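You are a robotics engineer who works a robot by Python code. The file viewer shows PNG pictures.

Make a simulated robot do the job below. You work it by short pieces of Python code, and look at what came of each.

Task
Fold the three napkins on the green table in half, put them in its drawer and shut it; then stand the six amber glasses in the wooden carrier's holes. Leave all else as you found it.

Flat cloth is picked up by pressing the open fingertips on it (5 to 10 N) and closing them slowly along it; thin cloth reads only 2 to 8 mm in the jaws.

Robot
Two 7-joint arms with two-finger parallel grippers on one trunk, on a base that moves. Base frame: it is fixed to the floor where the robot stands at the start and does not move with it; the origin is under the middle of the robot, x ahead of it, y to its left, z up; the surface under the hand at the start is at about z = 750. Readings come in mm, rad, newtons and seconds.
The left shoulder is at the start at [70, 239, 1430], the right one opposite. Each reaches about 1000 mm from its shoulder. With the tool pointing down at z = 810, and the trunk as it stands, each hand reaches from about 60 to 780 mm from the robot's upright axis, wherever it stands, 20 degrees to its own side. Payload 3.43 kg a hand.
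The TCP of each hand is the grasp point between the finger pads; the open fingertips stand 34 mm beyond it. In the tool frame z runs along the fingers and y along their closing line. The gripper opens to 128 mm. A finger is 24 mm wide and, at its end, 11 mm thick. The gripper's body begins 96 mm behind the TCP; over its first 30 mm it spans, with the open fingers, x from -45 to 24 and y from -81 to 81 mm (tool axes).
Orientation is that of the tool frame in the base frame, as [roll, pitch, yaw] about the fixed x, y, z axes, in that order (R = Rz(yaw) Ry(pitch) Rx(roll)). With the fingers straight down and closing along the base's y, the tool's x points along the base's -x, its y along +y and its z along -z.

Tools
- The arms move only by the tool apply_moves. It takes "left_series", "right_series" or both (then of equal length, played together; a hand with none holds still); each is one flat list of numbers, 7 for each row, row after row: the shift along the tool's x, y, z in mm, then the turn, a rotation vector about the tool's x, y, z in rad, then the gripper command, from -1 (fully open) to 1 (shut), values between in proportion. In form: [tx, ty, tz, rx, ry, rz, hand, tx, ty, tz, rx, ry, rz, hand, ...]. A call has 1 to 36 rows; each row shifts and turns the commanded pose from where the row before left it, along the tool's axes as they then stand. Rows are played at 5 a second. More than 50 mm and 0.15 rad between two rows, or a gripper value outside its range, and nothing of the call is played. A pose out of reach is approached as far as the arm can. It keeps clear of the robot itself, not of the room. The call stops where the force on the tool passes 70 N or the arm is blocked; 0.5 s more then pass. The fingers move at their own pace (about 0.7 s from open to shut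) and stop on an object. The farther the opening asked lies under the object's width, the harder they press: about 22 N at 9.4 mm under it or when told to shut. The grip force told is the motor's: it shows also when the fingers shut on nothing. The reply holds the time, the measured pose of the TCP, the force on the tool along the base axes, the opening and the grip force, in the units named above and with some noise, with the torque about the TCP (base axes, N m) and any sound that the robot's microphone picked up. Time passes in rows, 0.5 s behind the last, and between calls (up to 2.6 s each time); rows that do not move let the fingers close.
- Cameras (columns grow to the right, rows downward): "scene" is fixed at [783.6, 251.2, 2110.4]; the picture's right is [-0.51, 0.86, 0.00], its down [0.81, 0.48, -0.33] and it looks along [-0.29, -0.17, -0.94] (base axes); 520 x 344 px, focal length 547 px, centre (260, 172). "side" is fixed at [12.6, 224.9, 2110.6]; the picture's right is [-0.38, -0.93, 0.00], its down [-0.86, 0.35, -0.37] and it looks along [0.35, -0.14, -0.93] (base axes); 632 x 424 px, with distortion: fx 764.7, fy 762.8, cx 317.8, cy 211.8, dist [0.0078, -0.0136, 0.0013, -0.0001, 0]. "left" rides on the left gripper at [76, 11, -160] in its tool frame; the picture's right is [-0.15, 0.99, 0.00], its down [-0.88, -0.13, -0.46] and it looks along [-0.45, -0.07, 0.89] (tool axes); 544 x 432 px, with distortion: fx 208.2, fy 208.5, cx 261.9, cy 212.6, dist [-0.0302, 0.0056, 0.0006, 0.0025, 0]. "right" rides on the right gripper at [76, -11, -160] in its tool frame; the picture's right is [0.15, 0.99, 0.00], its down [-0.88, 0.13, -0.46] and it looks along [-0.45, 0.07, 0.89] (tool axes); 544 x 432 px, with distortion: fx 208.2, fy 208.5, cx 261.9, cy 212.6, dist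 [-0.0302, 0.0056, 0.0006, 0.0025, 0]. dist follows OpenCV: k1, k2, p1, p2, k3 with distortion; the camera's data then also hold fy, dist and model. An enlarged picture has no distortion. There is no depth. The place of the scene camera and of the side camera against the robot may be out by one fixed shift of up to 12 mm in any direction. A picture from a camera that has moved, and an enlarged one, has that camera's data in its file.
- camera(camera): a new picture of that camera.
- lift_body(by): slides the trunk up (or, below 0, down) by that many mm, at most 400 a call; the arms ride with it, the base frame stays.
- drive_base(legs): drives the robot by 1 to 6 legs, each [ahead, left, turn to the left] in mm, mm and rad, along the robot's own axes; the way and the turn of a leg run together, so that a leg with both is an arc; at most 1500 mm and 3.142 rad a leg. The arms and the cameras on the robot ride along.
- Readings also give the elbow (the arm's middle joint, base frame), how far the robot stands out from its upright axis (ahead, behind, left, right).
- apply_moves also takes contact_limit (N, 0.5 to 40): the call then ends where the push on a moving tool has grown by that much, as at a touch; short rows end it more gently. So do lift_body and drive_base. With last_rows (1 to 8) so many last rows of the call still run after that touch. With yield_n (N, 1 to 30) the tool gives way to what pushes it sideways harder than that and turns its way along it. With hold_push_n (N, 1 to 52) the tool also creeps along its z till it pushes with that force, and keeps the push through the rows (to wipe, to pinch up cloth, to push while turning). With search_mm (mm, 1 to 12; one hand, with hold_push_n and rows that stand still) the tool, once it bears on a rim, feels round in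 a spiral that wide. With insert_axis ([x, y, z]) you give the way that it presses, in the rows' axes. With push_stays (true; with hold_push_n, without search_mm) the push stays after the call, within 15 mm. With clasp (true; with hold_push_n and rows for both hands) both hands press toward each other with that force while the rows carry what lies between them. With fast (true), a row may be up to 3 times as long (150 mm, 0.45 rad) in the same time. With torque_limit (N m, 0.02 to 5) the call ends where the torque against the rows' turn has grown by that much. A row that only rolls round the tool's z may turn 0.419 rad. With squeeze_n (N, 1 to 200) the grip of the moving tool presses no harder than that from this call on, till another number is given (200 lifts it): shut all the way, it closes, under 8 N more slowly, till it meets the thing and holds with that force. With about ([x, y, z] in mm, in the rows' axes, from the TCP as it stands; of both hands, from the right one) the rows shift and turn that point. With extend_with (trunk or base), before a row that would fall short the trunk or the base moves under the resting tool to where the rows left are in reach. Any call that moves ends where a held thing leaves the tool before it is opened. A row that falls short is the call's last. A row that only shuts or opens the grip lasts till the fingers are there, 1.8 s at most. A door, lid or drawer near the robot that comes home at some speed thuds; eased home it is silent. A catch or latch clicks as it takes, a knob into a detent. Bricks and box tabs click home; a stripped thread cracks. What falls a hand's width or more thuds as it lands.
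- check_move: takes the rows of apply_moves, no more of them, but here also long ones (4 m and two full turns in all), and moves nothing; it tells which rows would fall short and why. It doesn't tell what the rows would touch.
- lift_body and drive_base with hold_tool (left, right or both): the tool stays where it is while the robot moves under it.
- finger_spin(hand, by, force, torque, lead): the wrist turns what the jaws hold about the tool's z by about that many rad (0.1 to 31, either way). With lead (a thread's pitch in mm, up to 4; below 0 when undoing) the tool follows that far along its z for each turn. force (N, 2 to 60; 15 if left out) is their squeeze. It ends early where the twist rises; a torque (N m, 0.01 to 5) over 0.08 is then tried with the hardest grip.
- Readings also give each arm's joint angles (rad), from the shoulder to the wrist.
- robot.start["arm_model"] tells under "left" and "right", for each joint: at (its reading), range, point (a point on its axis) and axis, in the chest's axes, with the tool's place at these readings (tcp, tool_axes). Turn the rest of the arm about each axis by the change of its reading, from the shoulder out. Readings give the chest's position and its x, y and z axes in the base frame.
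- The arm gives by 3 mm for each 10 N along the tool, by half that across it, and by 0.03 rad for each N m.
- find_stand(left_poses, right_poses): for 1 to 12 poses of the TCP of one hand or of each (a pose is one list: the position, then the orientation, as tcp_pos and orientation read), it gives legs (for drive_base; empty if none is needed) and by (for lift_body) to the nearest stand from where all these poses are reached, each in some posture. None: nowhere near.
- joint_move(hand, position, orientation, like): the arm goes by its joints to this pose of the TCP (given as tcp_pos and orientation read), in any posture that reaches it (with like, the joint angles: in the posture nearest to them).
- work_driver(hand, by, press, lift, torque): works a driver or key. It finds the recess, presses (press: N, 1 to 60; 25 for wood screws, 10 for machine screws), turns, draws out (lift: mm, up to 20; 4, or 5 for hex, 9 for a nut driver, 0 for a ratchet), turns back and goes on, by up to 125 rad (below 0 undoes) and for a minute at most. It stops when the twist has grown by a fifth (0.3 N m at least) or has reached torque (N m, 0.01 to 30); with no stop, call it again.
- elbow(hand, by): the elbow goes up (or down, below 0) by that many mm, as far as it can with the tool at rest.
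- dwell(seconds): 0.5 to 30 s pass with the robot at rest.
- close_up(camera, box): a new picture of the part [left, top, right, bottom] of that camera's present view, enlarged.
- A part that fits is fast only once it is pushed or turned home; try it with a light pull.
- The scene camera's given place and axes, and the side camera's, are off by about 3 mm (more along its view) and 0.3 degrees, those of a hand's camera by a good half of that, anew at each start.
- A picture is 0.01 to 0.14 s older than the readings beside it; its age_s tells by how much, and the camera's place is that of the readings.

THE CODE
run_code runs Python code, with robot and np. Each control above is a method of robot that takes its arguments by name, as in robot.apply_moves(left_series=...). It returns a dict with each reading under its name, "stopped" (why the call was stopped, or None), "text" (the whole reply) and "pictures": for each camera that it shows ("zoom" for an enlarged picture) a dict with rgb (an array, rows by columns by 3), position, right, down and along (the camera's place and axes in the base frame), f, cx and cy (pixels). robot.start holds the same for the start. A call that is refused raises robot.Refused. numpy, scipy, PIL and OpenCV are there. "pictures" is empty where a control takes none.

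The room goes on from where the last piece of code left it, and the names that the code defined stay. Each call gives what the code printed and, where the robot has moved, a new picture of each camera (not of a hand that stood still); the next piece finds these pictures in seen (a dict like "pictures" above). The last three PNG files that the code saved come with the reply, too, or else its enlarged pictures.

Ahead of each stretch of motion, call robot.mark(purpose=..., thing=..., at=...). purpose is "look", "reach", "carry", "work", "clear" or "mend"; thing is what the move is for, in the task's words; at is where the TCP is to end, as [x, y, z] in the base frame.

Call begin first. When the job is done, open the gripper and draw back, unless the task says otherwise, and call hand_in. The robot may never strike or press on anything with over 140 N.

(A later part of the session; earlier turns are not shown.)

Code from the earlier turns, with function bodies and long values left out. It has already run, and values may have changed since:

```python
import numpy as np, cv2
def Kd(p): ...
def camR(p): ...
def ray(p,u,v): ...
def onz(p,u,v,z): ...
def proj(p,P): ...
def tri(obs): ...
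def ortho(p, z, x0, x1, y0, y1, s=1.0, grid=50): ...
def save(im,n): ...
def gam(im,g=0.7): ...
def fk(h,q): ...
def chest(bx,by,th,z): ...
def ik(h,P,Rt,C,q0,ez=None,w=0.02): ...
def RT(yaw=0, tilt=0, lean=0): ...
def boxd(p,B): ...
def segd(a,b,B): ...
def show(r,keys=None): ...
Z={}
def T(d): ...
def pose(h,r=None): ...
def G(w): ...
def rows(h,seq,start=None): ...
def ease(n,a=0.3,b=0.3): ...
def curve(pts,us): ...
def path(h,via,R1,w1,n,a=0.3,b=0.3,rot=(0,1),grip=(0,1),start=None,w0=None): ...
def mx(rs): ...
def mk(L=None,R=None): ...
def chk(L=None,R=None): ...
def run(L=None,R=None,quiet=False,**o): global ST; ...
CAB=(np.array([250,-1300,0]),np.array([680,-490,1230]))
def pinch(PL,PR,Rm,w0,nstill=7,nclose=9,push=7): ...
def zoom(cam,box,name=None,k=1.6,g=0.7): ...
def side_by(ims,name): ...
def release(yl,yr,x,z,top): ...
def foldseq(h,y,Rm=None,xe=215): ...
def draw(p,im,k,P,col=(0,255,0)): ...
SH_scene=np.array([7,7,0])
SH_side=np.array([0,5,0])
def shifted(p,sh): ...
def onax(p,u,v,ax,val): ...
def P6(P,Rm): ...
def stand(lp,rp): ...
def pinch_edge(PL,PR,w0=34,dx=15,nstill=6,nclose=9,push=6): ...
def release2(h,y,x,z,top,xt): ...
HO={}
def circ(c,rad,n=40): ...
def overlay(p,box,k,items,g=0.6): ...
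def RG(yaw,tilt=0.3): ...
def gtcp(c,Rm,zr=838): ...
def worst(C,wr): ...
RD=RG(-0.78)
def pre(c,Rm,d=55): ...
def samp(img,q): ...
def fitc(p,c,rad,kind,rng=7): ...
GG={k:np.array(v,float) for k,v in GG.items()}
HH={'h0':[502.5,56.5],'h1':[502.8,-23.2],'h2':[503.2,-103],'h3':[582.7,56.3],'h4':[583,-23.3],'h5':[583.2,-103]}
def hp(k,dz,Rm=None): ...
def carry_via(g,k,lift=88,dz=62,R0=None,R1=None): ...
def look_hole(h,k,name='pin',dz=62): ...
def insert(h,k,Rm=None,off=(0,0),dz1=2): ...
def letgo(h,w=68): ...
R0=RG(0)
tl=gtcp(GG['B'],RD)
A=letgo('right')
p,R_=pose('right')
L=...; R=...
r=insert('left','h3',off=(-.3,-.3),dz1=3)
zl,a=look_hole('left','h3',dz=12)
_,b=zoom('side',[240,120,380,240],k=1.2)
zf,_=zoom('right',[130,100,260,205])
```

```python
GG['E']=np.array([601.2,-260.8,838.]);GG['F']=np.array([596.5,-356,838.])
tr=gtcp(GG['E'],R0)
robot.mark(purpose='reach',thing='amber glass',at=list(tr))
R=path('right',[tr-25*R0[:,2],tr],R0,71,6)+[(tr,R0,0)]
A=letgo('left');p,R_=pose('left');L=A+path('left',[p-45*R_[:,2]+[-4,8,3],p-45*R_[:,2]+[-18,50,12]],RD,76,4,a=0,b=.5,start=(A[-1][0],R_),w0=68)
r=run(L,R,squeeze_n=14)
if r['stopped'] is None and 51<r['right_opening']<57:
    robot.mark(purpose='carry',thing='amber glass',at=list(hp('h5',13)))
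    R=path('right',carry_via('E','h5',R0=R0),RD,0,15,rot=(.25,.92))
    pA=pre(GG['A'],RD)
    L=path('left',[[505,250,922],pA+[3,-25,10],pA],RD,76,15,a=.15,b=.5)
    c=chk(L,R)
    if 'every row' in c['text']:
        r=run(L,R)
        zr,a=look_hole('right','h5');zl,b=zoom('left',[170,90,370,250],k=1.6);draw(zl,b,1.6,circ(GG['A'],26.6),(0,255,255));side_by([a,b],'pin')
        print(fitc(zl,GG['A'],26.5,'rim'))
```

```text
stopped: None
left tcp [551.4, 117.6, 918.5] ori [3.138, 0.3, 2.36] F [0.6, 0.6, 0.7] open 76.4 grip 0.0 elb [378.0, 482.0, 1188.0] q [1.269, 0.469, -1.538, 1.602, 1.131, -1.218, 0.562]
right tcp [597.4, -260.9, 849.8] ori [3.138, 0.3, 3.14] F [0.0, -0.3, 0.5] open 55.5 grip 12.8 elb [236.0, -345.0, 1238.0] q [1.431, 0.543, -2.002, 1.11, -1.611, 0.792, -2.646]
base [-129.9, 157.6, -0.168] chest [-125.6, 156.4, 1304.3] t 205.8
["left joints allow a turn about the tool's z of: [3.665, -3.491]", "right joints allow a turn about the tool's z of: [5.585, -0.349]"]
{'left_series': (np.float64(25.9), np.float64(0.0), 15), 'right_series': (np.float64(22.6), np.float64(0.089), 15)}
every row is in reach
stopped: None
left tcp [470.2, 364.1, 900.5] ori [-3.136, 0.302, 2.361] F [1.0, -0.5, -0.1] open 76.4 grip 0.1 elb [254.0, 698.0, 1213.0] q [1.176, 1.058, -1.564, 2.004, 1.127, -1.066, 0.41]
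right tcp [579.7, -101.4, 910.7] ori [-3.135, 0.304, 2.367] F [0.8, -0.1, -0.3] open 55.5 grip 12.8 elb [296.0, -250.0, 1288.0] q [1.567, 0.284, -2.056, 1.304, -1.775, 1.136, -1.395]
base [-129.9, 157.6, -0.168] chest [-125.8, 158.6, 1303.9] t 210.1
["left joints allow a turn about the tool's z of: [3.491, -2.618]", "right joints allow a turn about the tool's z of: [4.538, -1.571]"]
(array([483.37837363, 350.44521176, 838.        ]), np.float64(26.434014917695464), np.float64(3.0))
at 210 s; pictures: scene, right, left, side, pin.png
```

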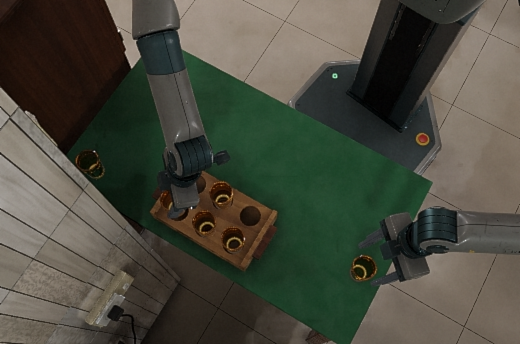

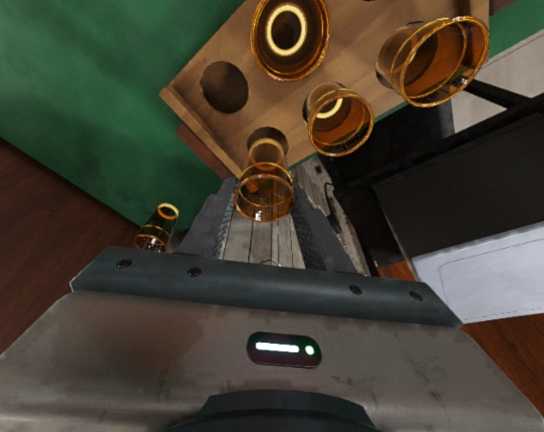

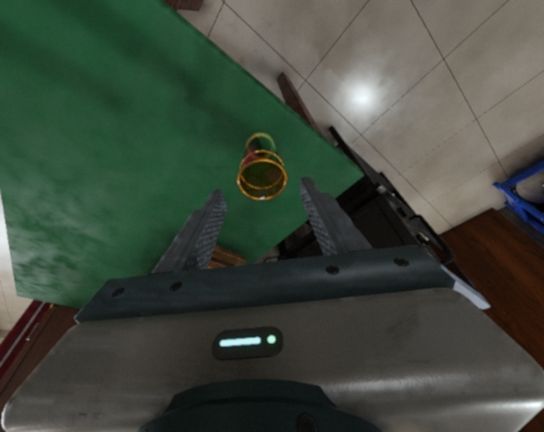

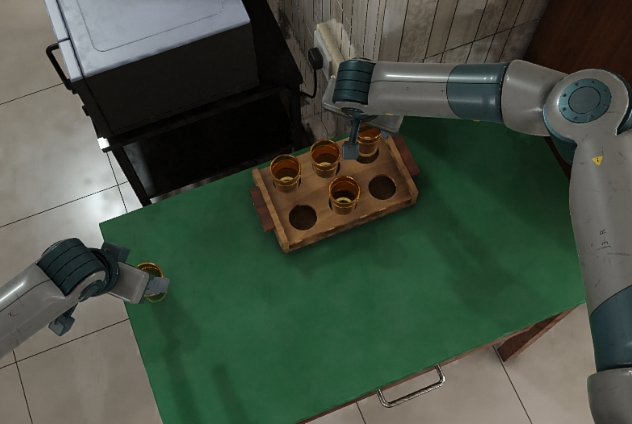

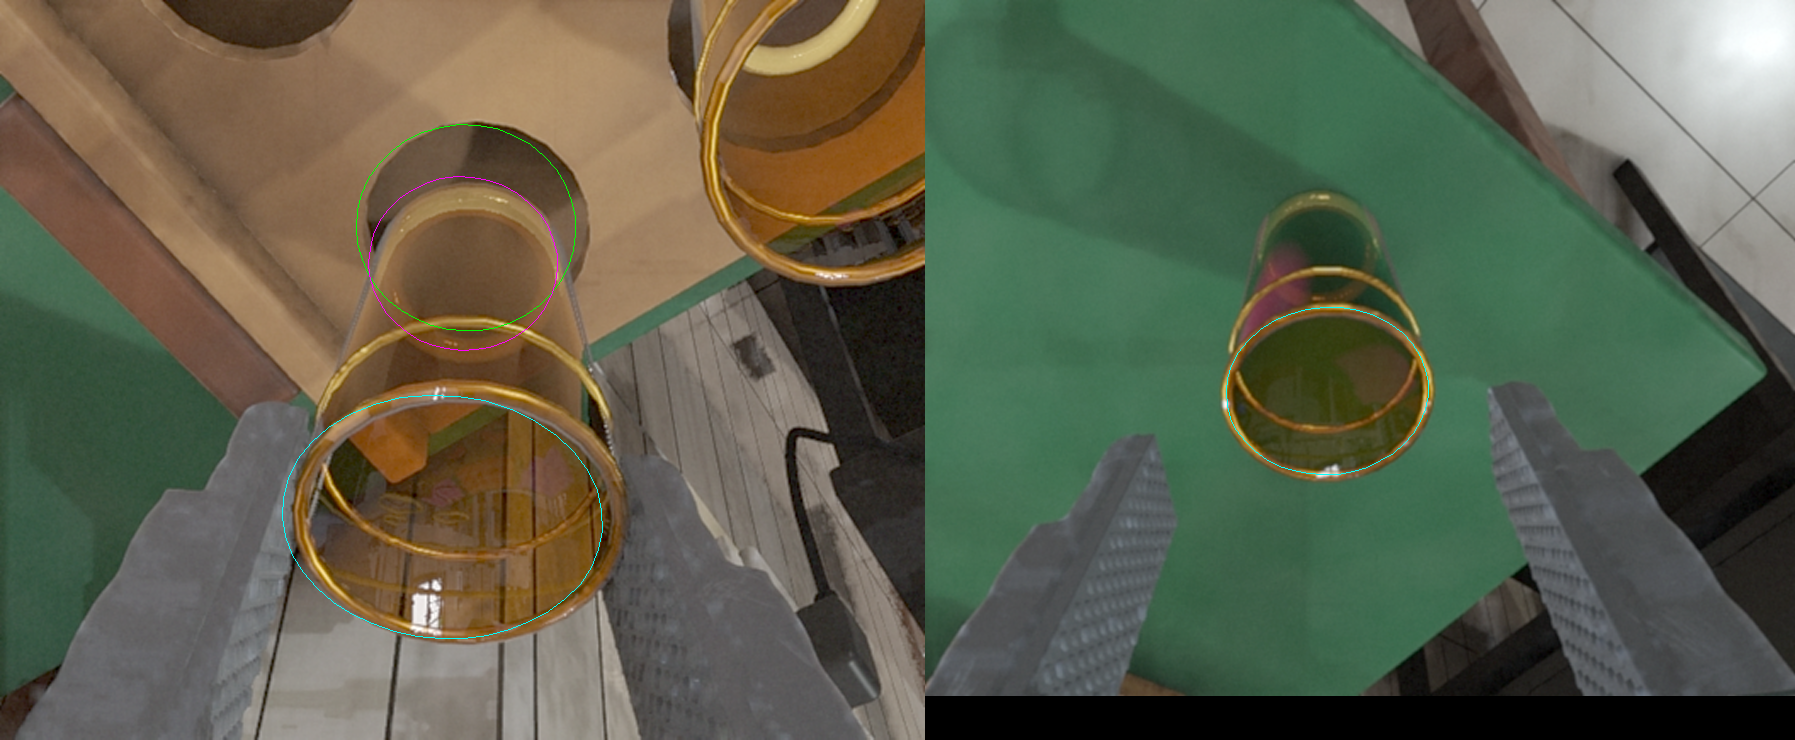

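```python
r=insert('right','h5',off=(.8,-.1),dz1=3)
zr,a=look_hole('right','h5',dz=12);_,b=zoom('side',[290,100,420,220],k=1.2);side_by([a,b],'pin')
```

```text
right stopped in row 12 (right hand): the force on the tool changed by as much as was asked; the commanded pose now lies on the row's line, as far along as the tool got 
 tcp [ 581.9 -102.8  863.7] dz 14.2 F [0.0, -0.8, 1.7] open 55.5 []
at 213 s; pictures: scene, right, side, pin.png
```

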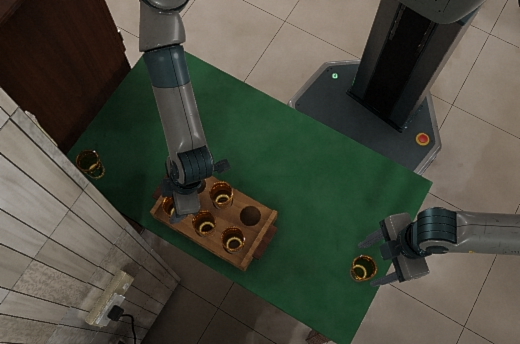

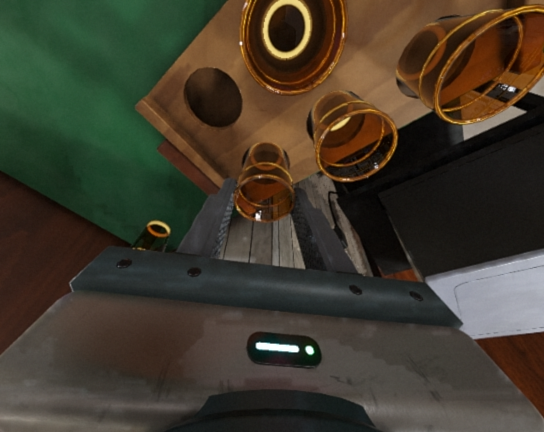

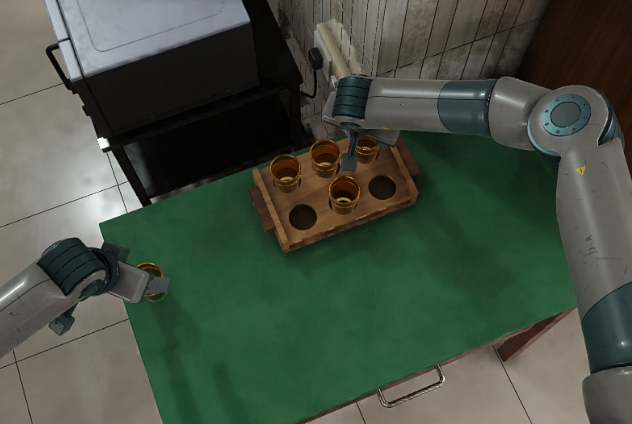

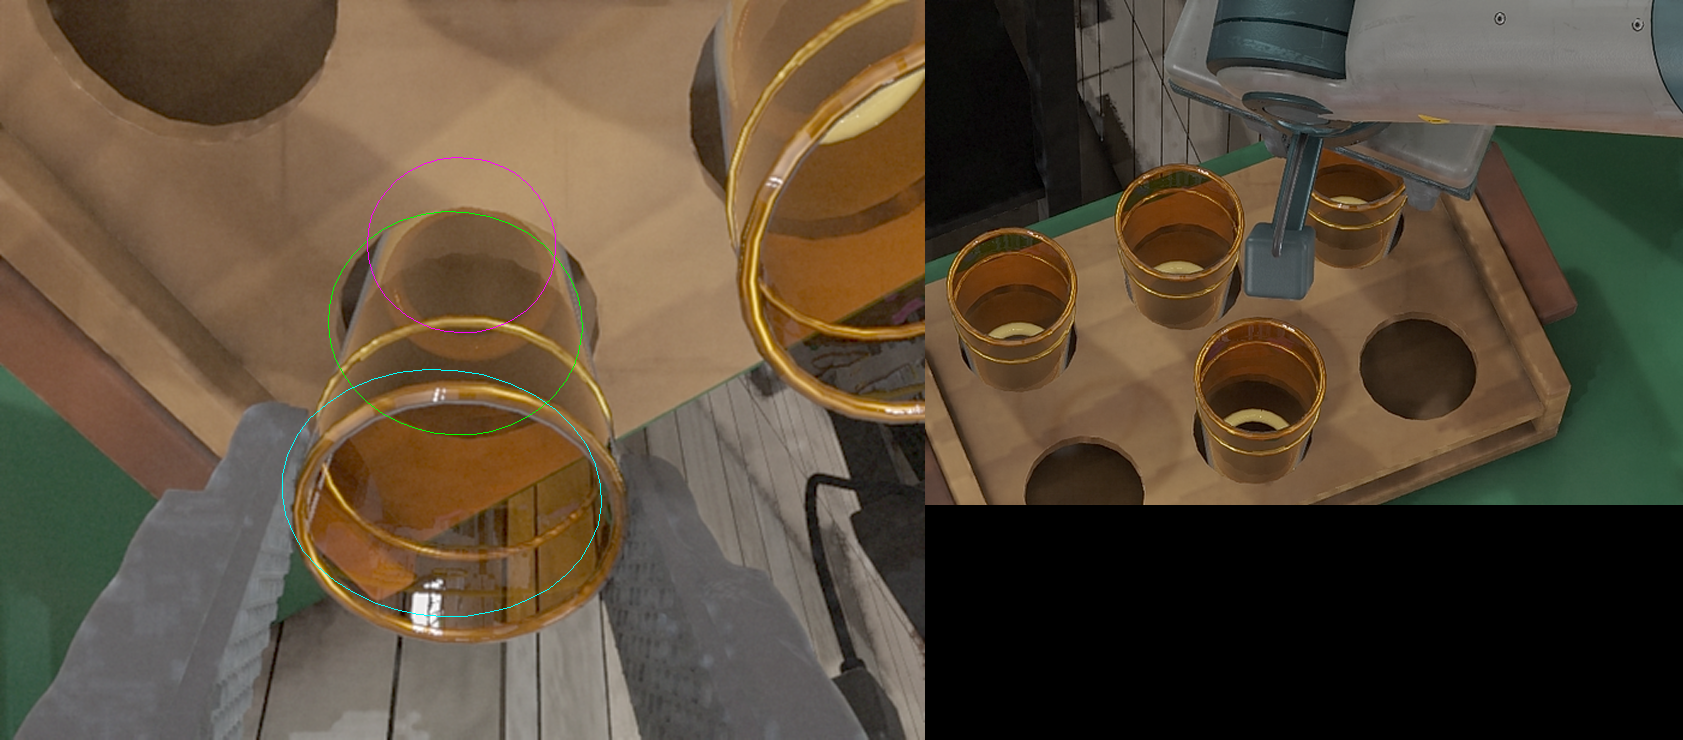

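```python
RF=RG(-0.2)
GG['A']=np.array([483.4,350.5,838.])
tl=gtcp(GG['A'],RD)
robot.mark(purpose='reach',thing='amber glass',at=list(tl))
L=path('left',[tl-25*RD[:,2],tl],RD,72,6)+[(tl,RD,0)]
A=letgo('right');p,R_=pose('right');R=A+path('right',[p-45*R_[:,2]+[-1,-6,3],p-45*R_[:,2]+[-5,-45,12]],RD,76,4,a=0,b=.5,start=(A[-1][0],R_),w0=68)
r=run(L,R,squeeze_n=14)
if r['stopped'] is None and 51<r['left_opening']<57:
    robot.mark(purpose='carry',thing='amber glass',at=list(hp('h0',13)))
    L=path('left',carry_via('A','h0'),RD,0,17)
    pF=pre(GG['F'],RF)
    R=path('right',[[568,-260,922],pF+[-3,22,9],pF],RF,74,17,a=.15,b=.5,rot=(0,.7))
    c=chk(L+[L[-1]],R+[(gtcp(GG['F'],RF),RF,74)])
    if 'every row' in c['text']:
        r=run(L,R)
        zl,a=look_hole('left','h0');zr,b=zoom('right',[170,90,370,250],k=1.6);draw(zr,b,1.6,circ(GG['F'],26.6),(0,255,255));side_by([a,b],'pin')
        print(fitc(zr,GG['F'],26.5,'rim'))
        e=np.array(r['right_elbow']);p,R_=pose('right');print('elbow-cab',boxd(e,CAB),'forearm',segd(e,p-236*R_[:,2],CAB))
```

```text
stopped: None
left tcp [480.3, 353.6, 849.8] ori [3.14, 0.302, 2.36] F [0.1, 0.2, 0.5] open 55.1 grip 13.0 elb [264.0, 680.0, 1185.0] q [1.101, 0.991, -1.578, 1.902, 1.058, -1.002, 0.408]
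right tcp [566.8, -138.6, 918.6] ori [3.138, 0.293, 2.363] F [0.6, 0.6, -0.1] open 76.4 grip 0.1 elb [279.0, -287.0, 1294.0] q [1.583, 0.379, -2.049, 1.377, -1.789, 1.127, -1.414]
base [-129.9, 157.7, -0.168] chest [-126.0, 158.3, 1304.0] t 215.1
["left joints allow a turn about the tool's z of: [3.84, -2.793]", "right joints allow a turn about the tool's z of: [4.538, -1.571]"]
{'left_series': (np.float64(31.3), np.float64(0.0), 18), 'right_series': (np.float64(55.0), np.float64(0.056), 18)}
every row is in reach
stopped: None
left tcp [500.8, 57.5, 910.8] ori [3.136, 0.3, 2.367] F [0.4, -0.5, -0.6] open 55.1 grip 12.4 elb [382.0, 438.0, 1173.0] q [1.244, 0.363, -1.555, 1.665, 1.049, -1.276, 0.742]
right tcp [576.6, -352.0, 901.6] ori [-3.142, 0.302, 2.941] F [0.6, -0.1, -0.6] open 73.3 grip 0.0 elb [201.0, -392.0, 1273.0] q [1.518, 0.684, -2.011, 1.168, -1.604, 0.859, -2.545]
base [-129.9, 157.6, -0.168] chest [-125.6, 155.9, 1304.3] t 219.7
["left joints allow a turn about the tool's z of: [4.014, -3.142]", "right joints allow a turn about the tool's z of: [5.585, -0.349]"]
(array([ 596.34440246, -354.16963732,  838.        ]), np.float64(26.735146954752462), np.float64(2.540654323966626))
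elbow-cab 117.7030161040914 forearm 108.14449400131257
at 220 s; pictures: scene, right, left, side, pin.png
```

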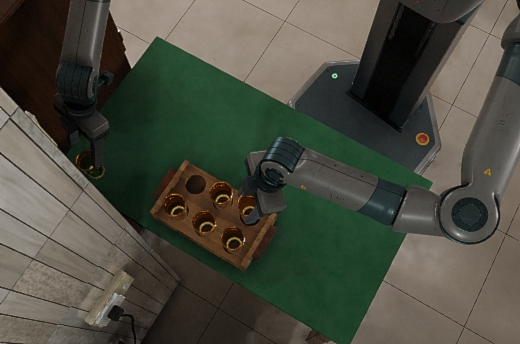

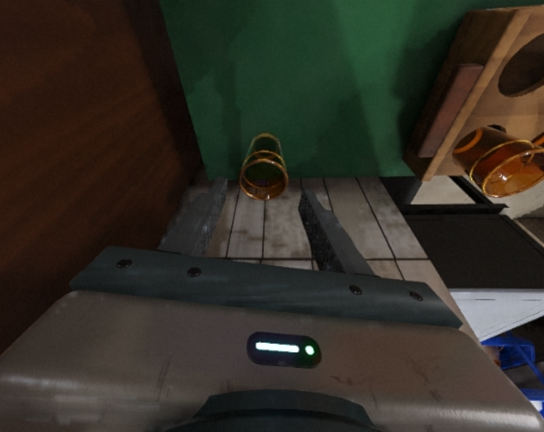

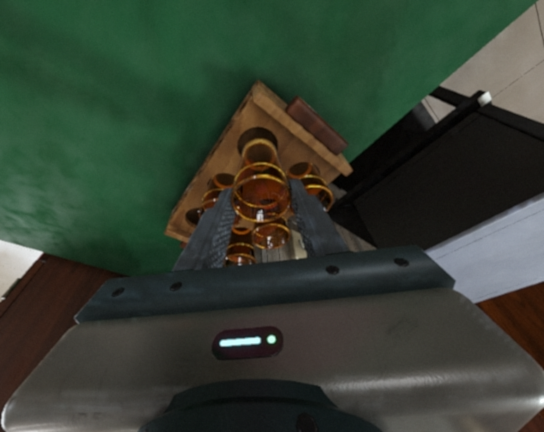

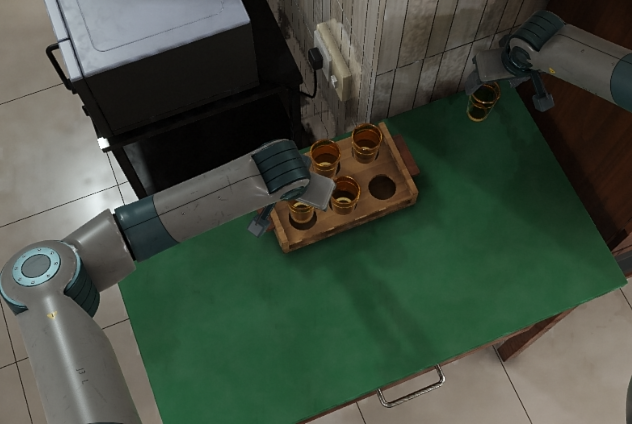

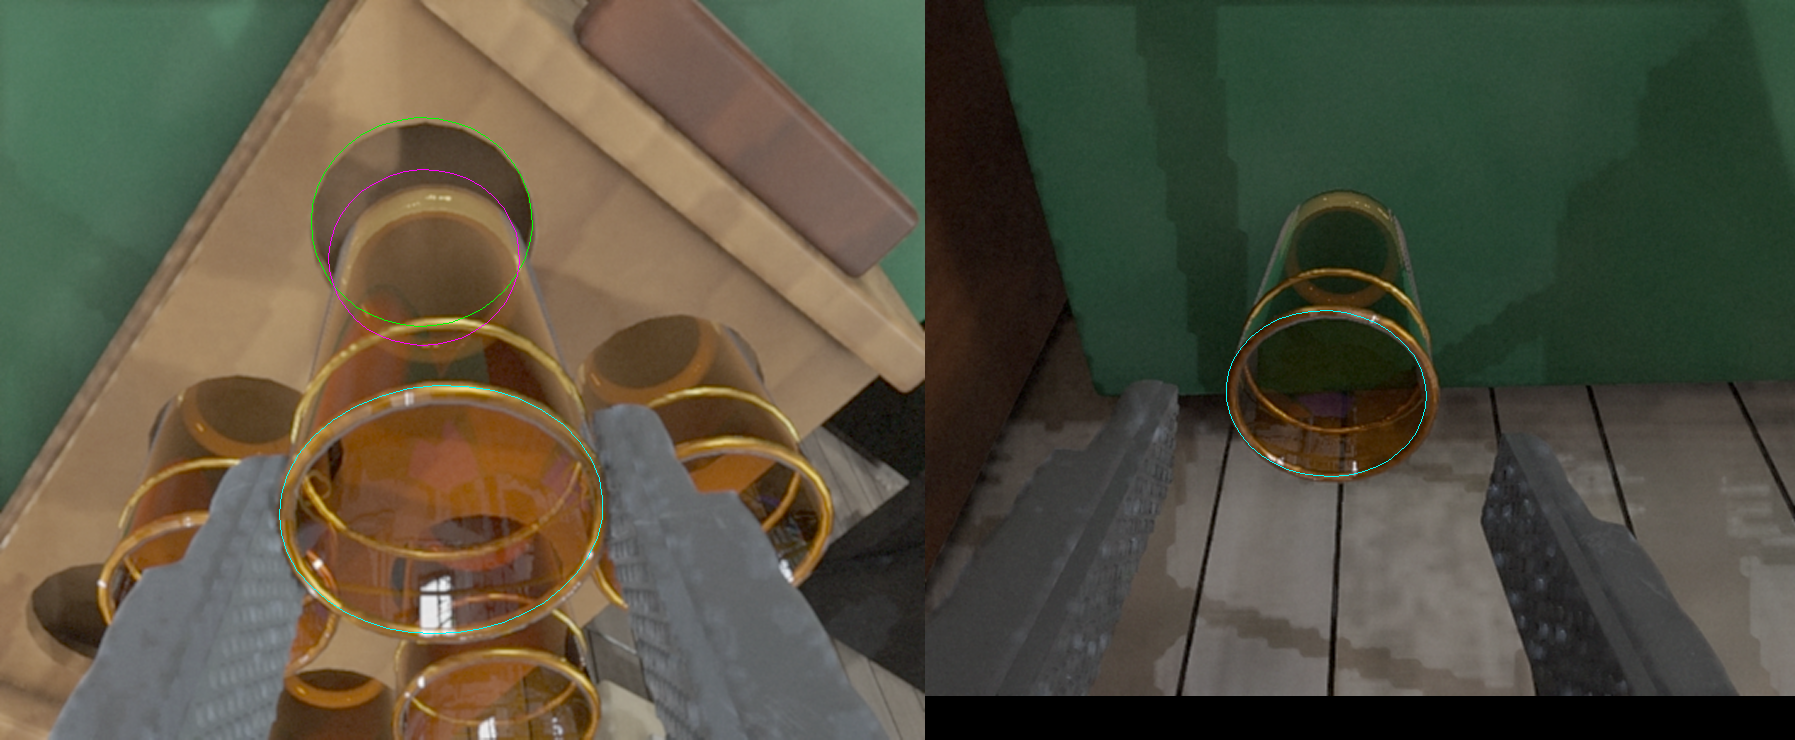

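```python
r=insert('left','h0',off=(-.6,-.6),dz1=3)
p,R_=pose('left');dz=p[2]-hp('h0',0)[2]
if 11<dz<16.5:
    GG['F']=np.array([596,-356.2,838.]);tr=gtcp(GG['F'],RF)
    robot.mark(purpose='reach',thing='amber glass',at=list(tr))
    R=path('right',[tr-25*RF[:,2],tr],RF,71,6)+[(tr,RF,0)]
    A=letgo('left');L=A+path('left',[p-45*R_[:,2]+[-4,5,3],p-45*R_[:,2]+[-25,40,22]],RD,90,4,a=0,b=.5,start=(A[-1][0],R_),w0=68)
    r=run(L,R,squeeze_n=14)
    if r['stopped'] is None and 51<r['right_opening']<57:
        robot.mark(purpose='carry',thing='amber glass',at=list(hp('h2',13)))
        R=path('right',carry_via('F','h2',R0=RF),RD,0,17,rot=(.25,.92))
        L=path('left',[[400,240,970]],RD,128,8,a=.2,b=.4);L+=[L[-1]]*9
        c=chk(L,R)
        if 'every row' in c['text']:
            r=run(L,R)
            zr,a=look_hole('right','h2');_,b=zoom('scene',[145,155,285,275],k=1.6);side_by([a,b],'pin')
```

```text
left stopped in row 12 (left hand): the force on the tool changed by as much as was asked; the commanded pose now lies on the row's line, as far along as the tool got 
 tcp [500.5  57.4 863.8] dz 14.3 F [-0.1, 0.9, 1.1] open 55.1 []
stopped: None
left tcp [465.7, 107.5, 928.9] ori [-3.14, 0.297, 2.361] F [0.4, -0.3, 0.8] open 90.4 grip 0.0 elb [373.0, 493.0, 1179.0] q [1.243, 0.496, -1.543, 1.874, 1.044, -1.321, 0.798]
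right tcp [592.2, -355.4, 850.0] ori [-3.14, 0.298, 2.943] F [0.2, -0.2, 0.0] open 54.0 grip 12.9 elb [218.0, -366.0, 1232.0] q [1.408, 0.606, -1.976, 0.981, -1.559, 0.808, -2.653]
base [-129.9, 157.6, -0.168] chest [-125.6, 156.2, 1304.6] t 225.2
["left joints allow a turn about the tool's z of: [4.189, -2.967]", "right joints allow a turn about the tool's z of: [5.76, -0.175]"]
{'left_series': (np.float64(27.1), np.float64(0.001), 17), 'right_series': (np.float64(29.2), np.float64(0.058), 17)}
every row is in reach
stopped: None
left tcp [399.1, 239.2, 968.9] ori [-3.14, 0.307, 2.361] F [0.6, 0.7, -0.6] open 128.1 grip 0.0 elb [318.0, 627.0, 1210.0] q [1.255, 0.841, -1.529, 2.264, 1.056, -1.346, 0.834]
right tcp [499.9, -101.8, 910.6] ori [3.142, 0.3, 2.36] F [1.1, 0.1, -0.6] open 54.0 grip 12.3 elb [273.0, -297.0, 1296.0] q [1.587, 0.405, -2.061, 1.641, -1.908, 1.189, -1.155]
base [-129.9, 157.6, -0.168] chest [-125.9, 157.8, 1305.0] t 229.8
["left joints allow a turn about the tool's z of: [4.363, -2.618]", "right joints allow a turn about the tool's z of: [4.887, -1.92]"]
at 230 s; pictures: scene, right, left, side, pin.png
```

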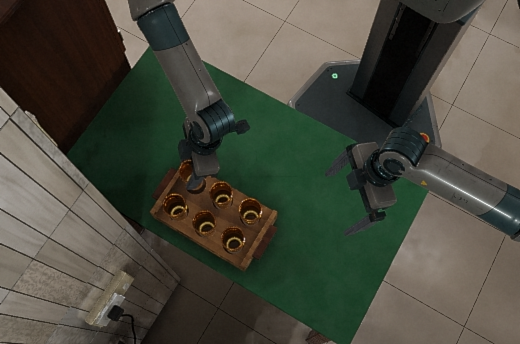

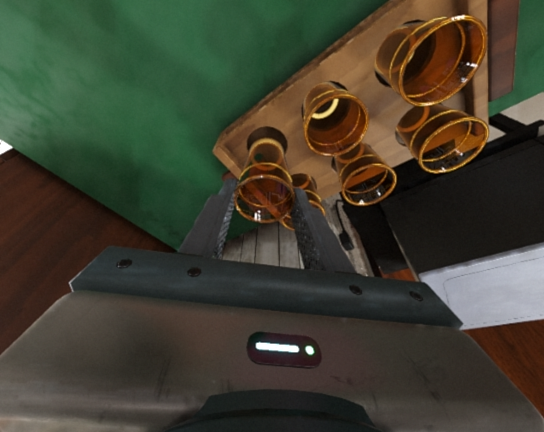

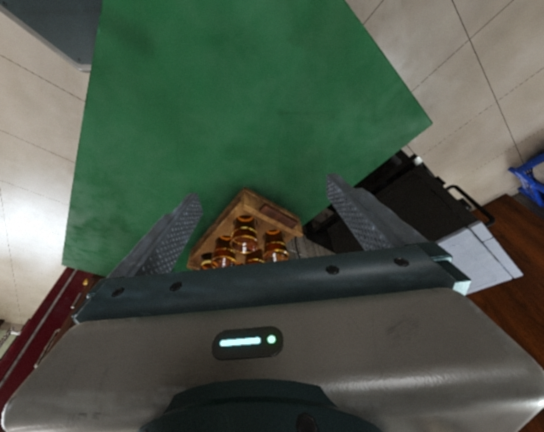

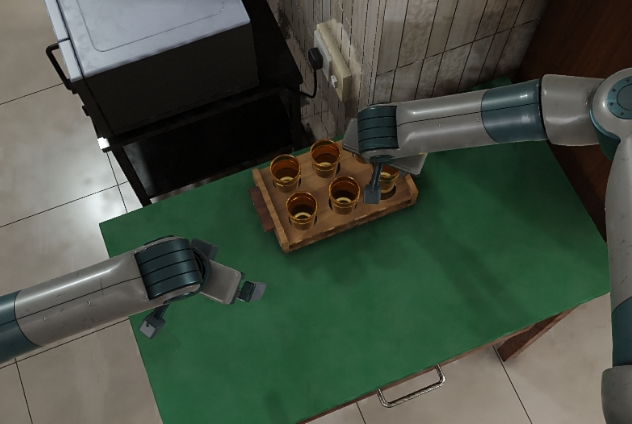

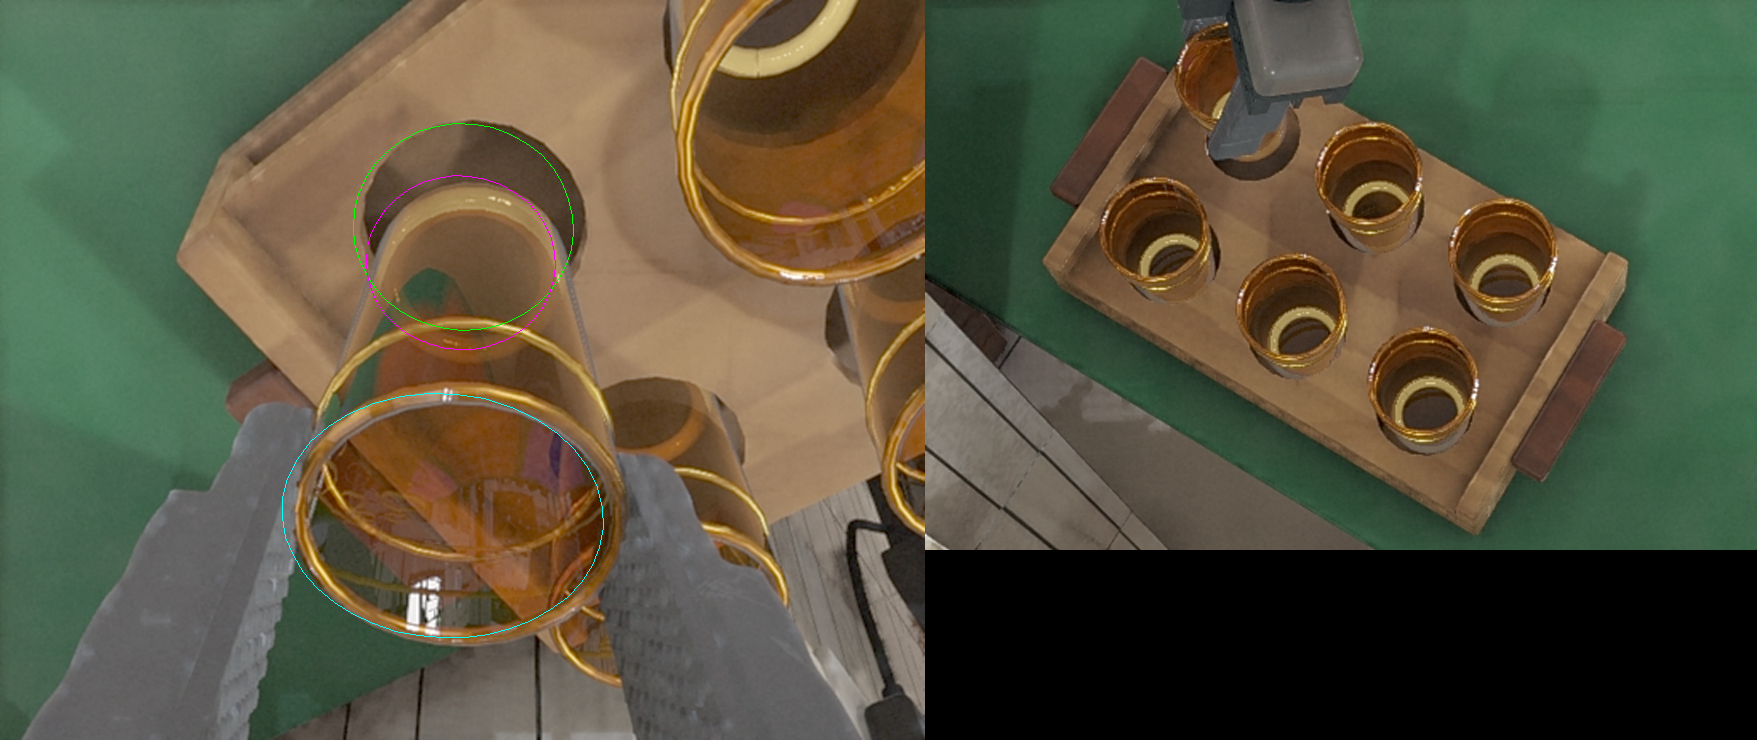

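```python
r=insert('right','h2',off=(.3,0),dz1=3)
p,R_=pose('right');dz=p[2]-hp('h2',0)[2]
if 11<dz<16.5:
    robot.mark(purpose='clear',thing='amber glass',at=[375,-70,975])
    A=letgo('right');R=A+path('right',[p-52*R_[:,2],p+[-50,20,90],[375,-70,975]],RD,128,8,a=0,b=.4,grip=(.25,1),start=(A[-1][0],R_),w0=68)
    c=chk(None,R)
    if 'every row' in c['text']:
        r=run(None,R)
        fs,a=zoom('side',[240,105,430,260],k=1.45);fc,b=zoom('scene',[145,155,285,275],k=1.6);side_by([a,b],'pin')
        for k,c_ in HH.items():
            c0=np.array([c_[0]+2,c_[1]+4,856.])
            f1=fitc(shifted(fs,SH_side),c0,26.5,'rim',6);f2=fitc(shifted(fc,SH_scene),c0,26.5,'rim',6)
            if f1 and f2:
                X,e=tri([(shifted(fs,SH_side),*proj(shifted(fs,SH_side),f1[0])[0]),(shifted(fc,SH_scene),*proj(shifted(fc,SH_scene),f2[0])[0])])
                print(k,'rim',X.round(1),'off hole',(X-HO[k])[:2].round(1),round(f1[2],1),round(f2[2],1))
        pn=robot.close_up(camera='side',box=[300,300,560,424])['pictures']['zoom']
        save(cv2.resize(np.hstack([gam(Z['hs']['rgb'])[240:400,150:400],gam(pn['rgb'])[240:400,150:400]]),None,fx=3,fy=3,interpolation=cv2.INTER_CUBIC),'cmp.png')
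```

```text
right stopped in row 12 (right hand): the force on the tool changed by as much as was asked; the commanded pose now lies on the row's line, as far along as the tool got 
 tcp [ 501.3 -102.7  863.5] dz 14.0 F [0.6, -0.5, 0.6] open 53.6 []
{'right_series': (np.float64(24.8), np.float64(0.0), 11)}
every row is in reach
stopped: None
left tcp [399.0, 239.2, 968.9] ori [-3.14, 0.307, 2.361] F [0.5, 0.2, 0.2] open 128.1 grip 0.2 elb [318.0, 627.0, 1210.0] q [1.257, 0.84, -1.527, 2.264, 1.059, -1.346, 0.834]
right tcp [373.8, -70.3, 975.0] ori [3.135, 0.302, 2.36] F [1.2, -0.2, 0.0] open 128.1 grip 0.0 elb [255.0, -325.0, 1338.0] q [1.695, 0.482, -2.035, 2.122, -1.941, 1.363, -0.813]
base [-129.9, 157.6, -0.168] chest [-126.5, 158.0, 1303.9] t 235.6
["right joints allow a turn about the tool's z of: [4.189, -2.269]"]
h0 rim [504.2  60.6 855.8] off hole [-0.8  0.4] 2.6 2.2
h1 rim [504.4 -21.2 856. ] off hole [-1.3 -1.1] 1.8 2.2
h2 rim [ 507.1 -100.7  857.8] off hole [ 1.4 -0.4] 1.2 2.3
h3 rim [584.   61.3 856.1] off hole [-1.6  1.2] 2.6 2.1
h4 rim [585.8 -17.5 856. ] off hole [0.2 2.3] 2.4 1.9
h5 rim [ 587.2 -101.   856.1] off hole [ 1.2 -0.7] 2.6 2.3
at 236 s; pictures: scene, right, side, pin.png, cmp.png
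```

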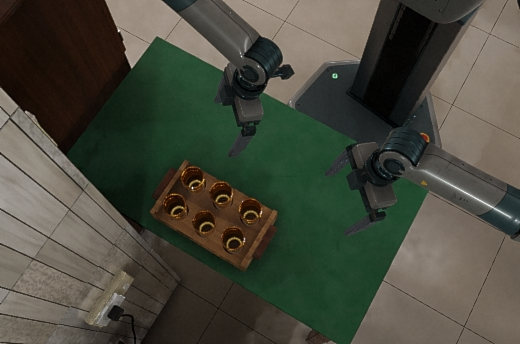

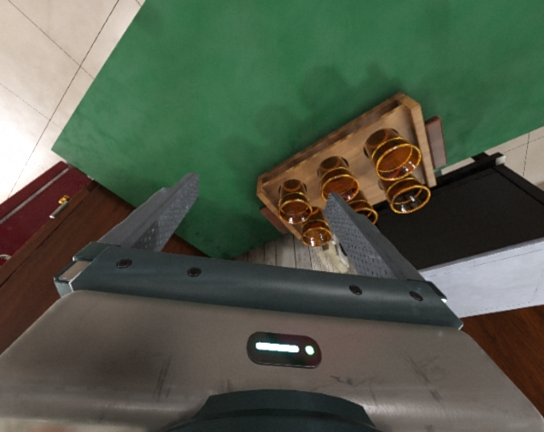

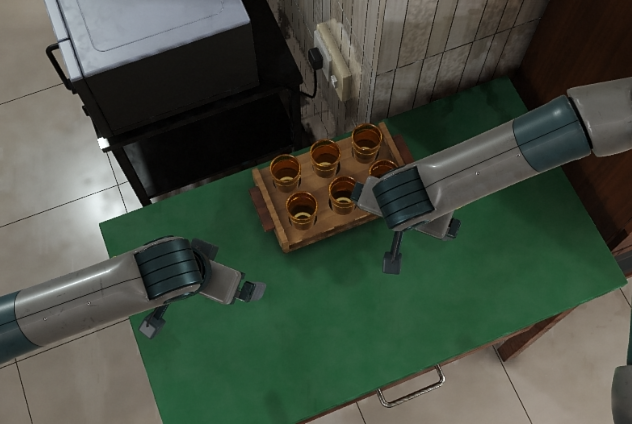

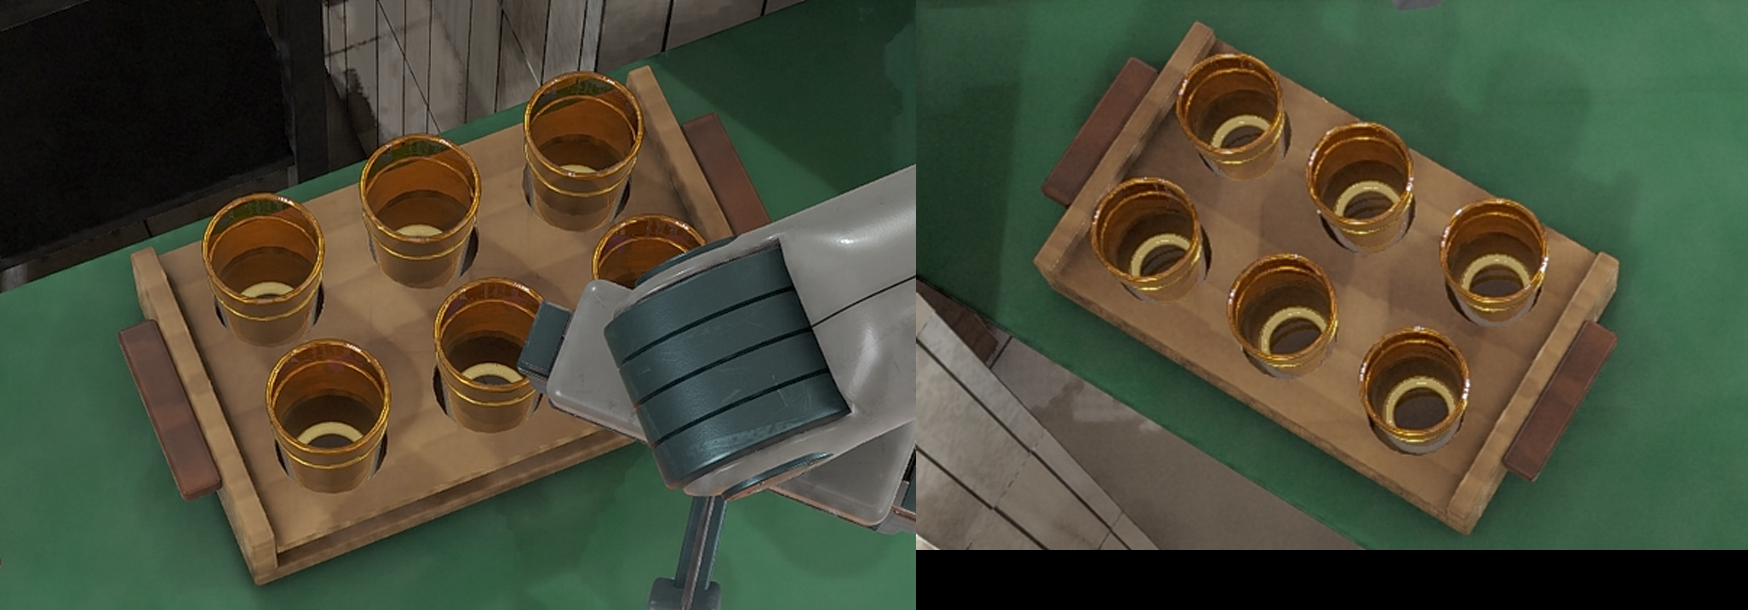

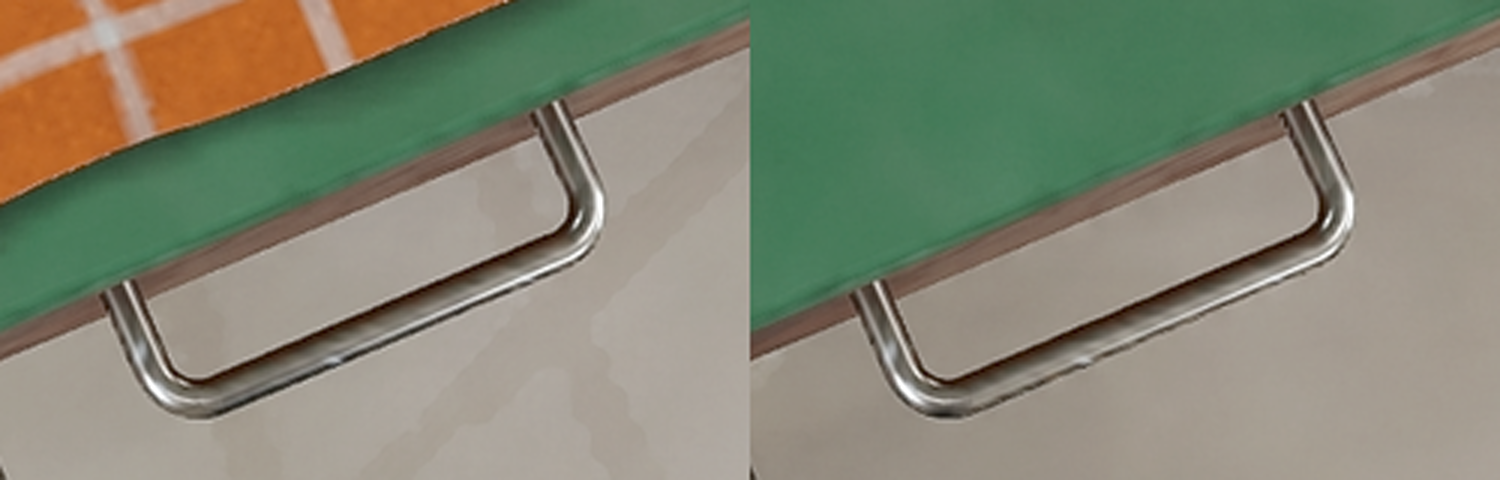

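Request:
hand_in()

```text
Handed in.
```

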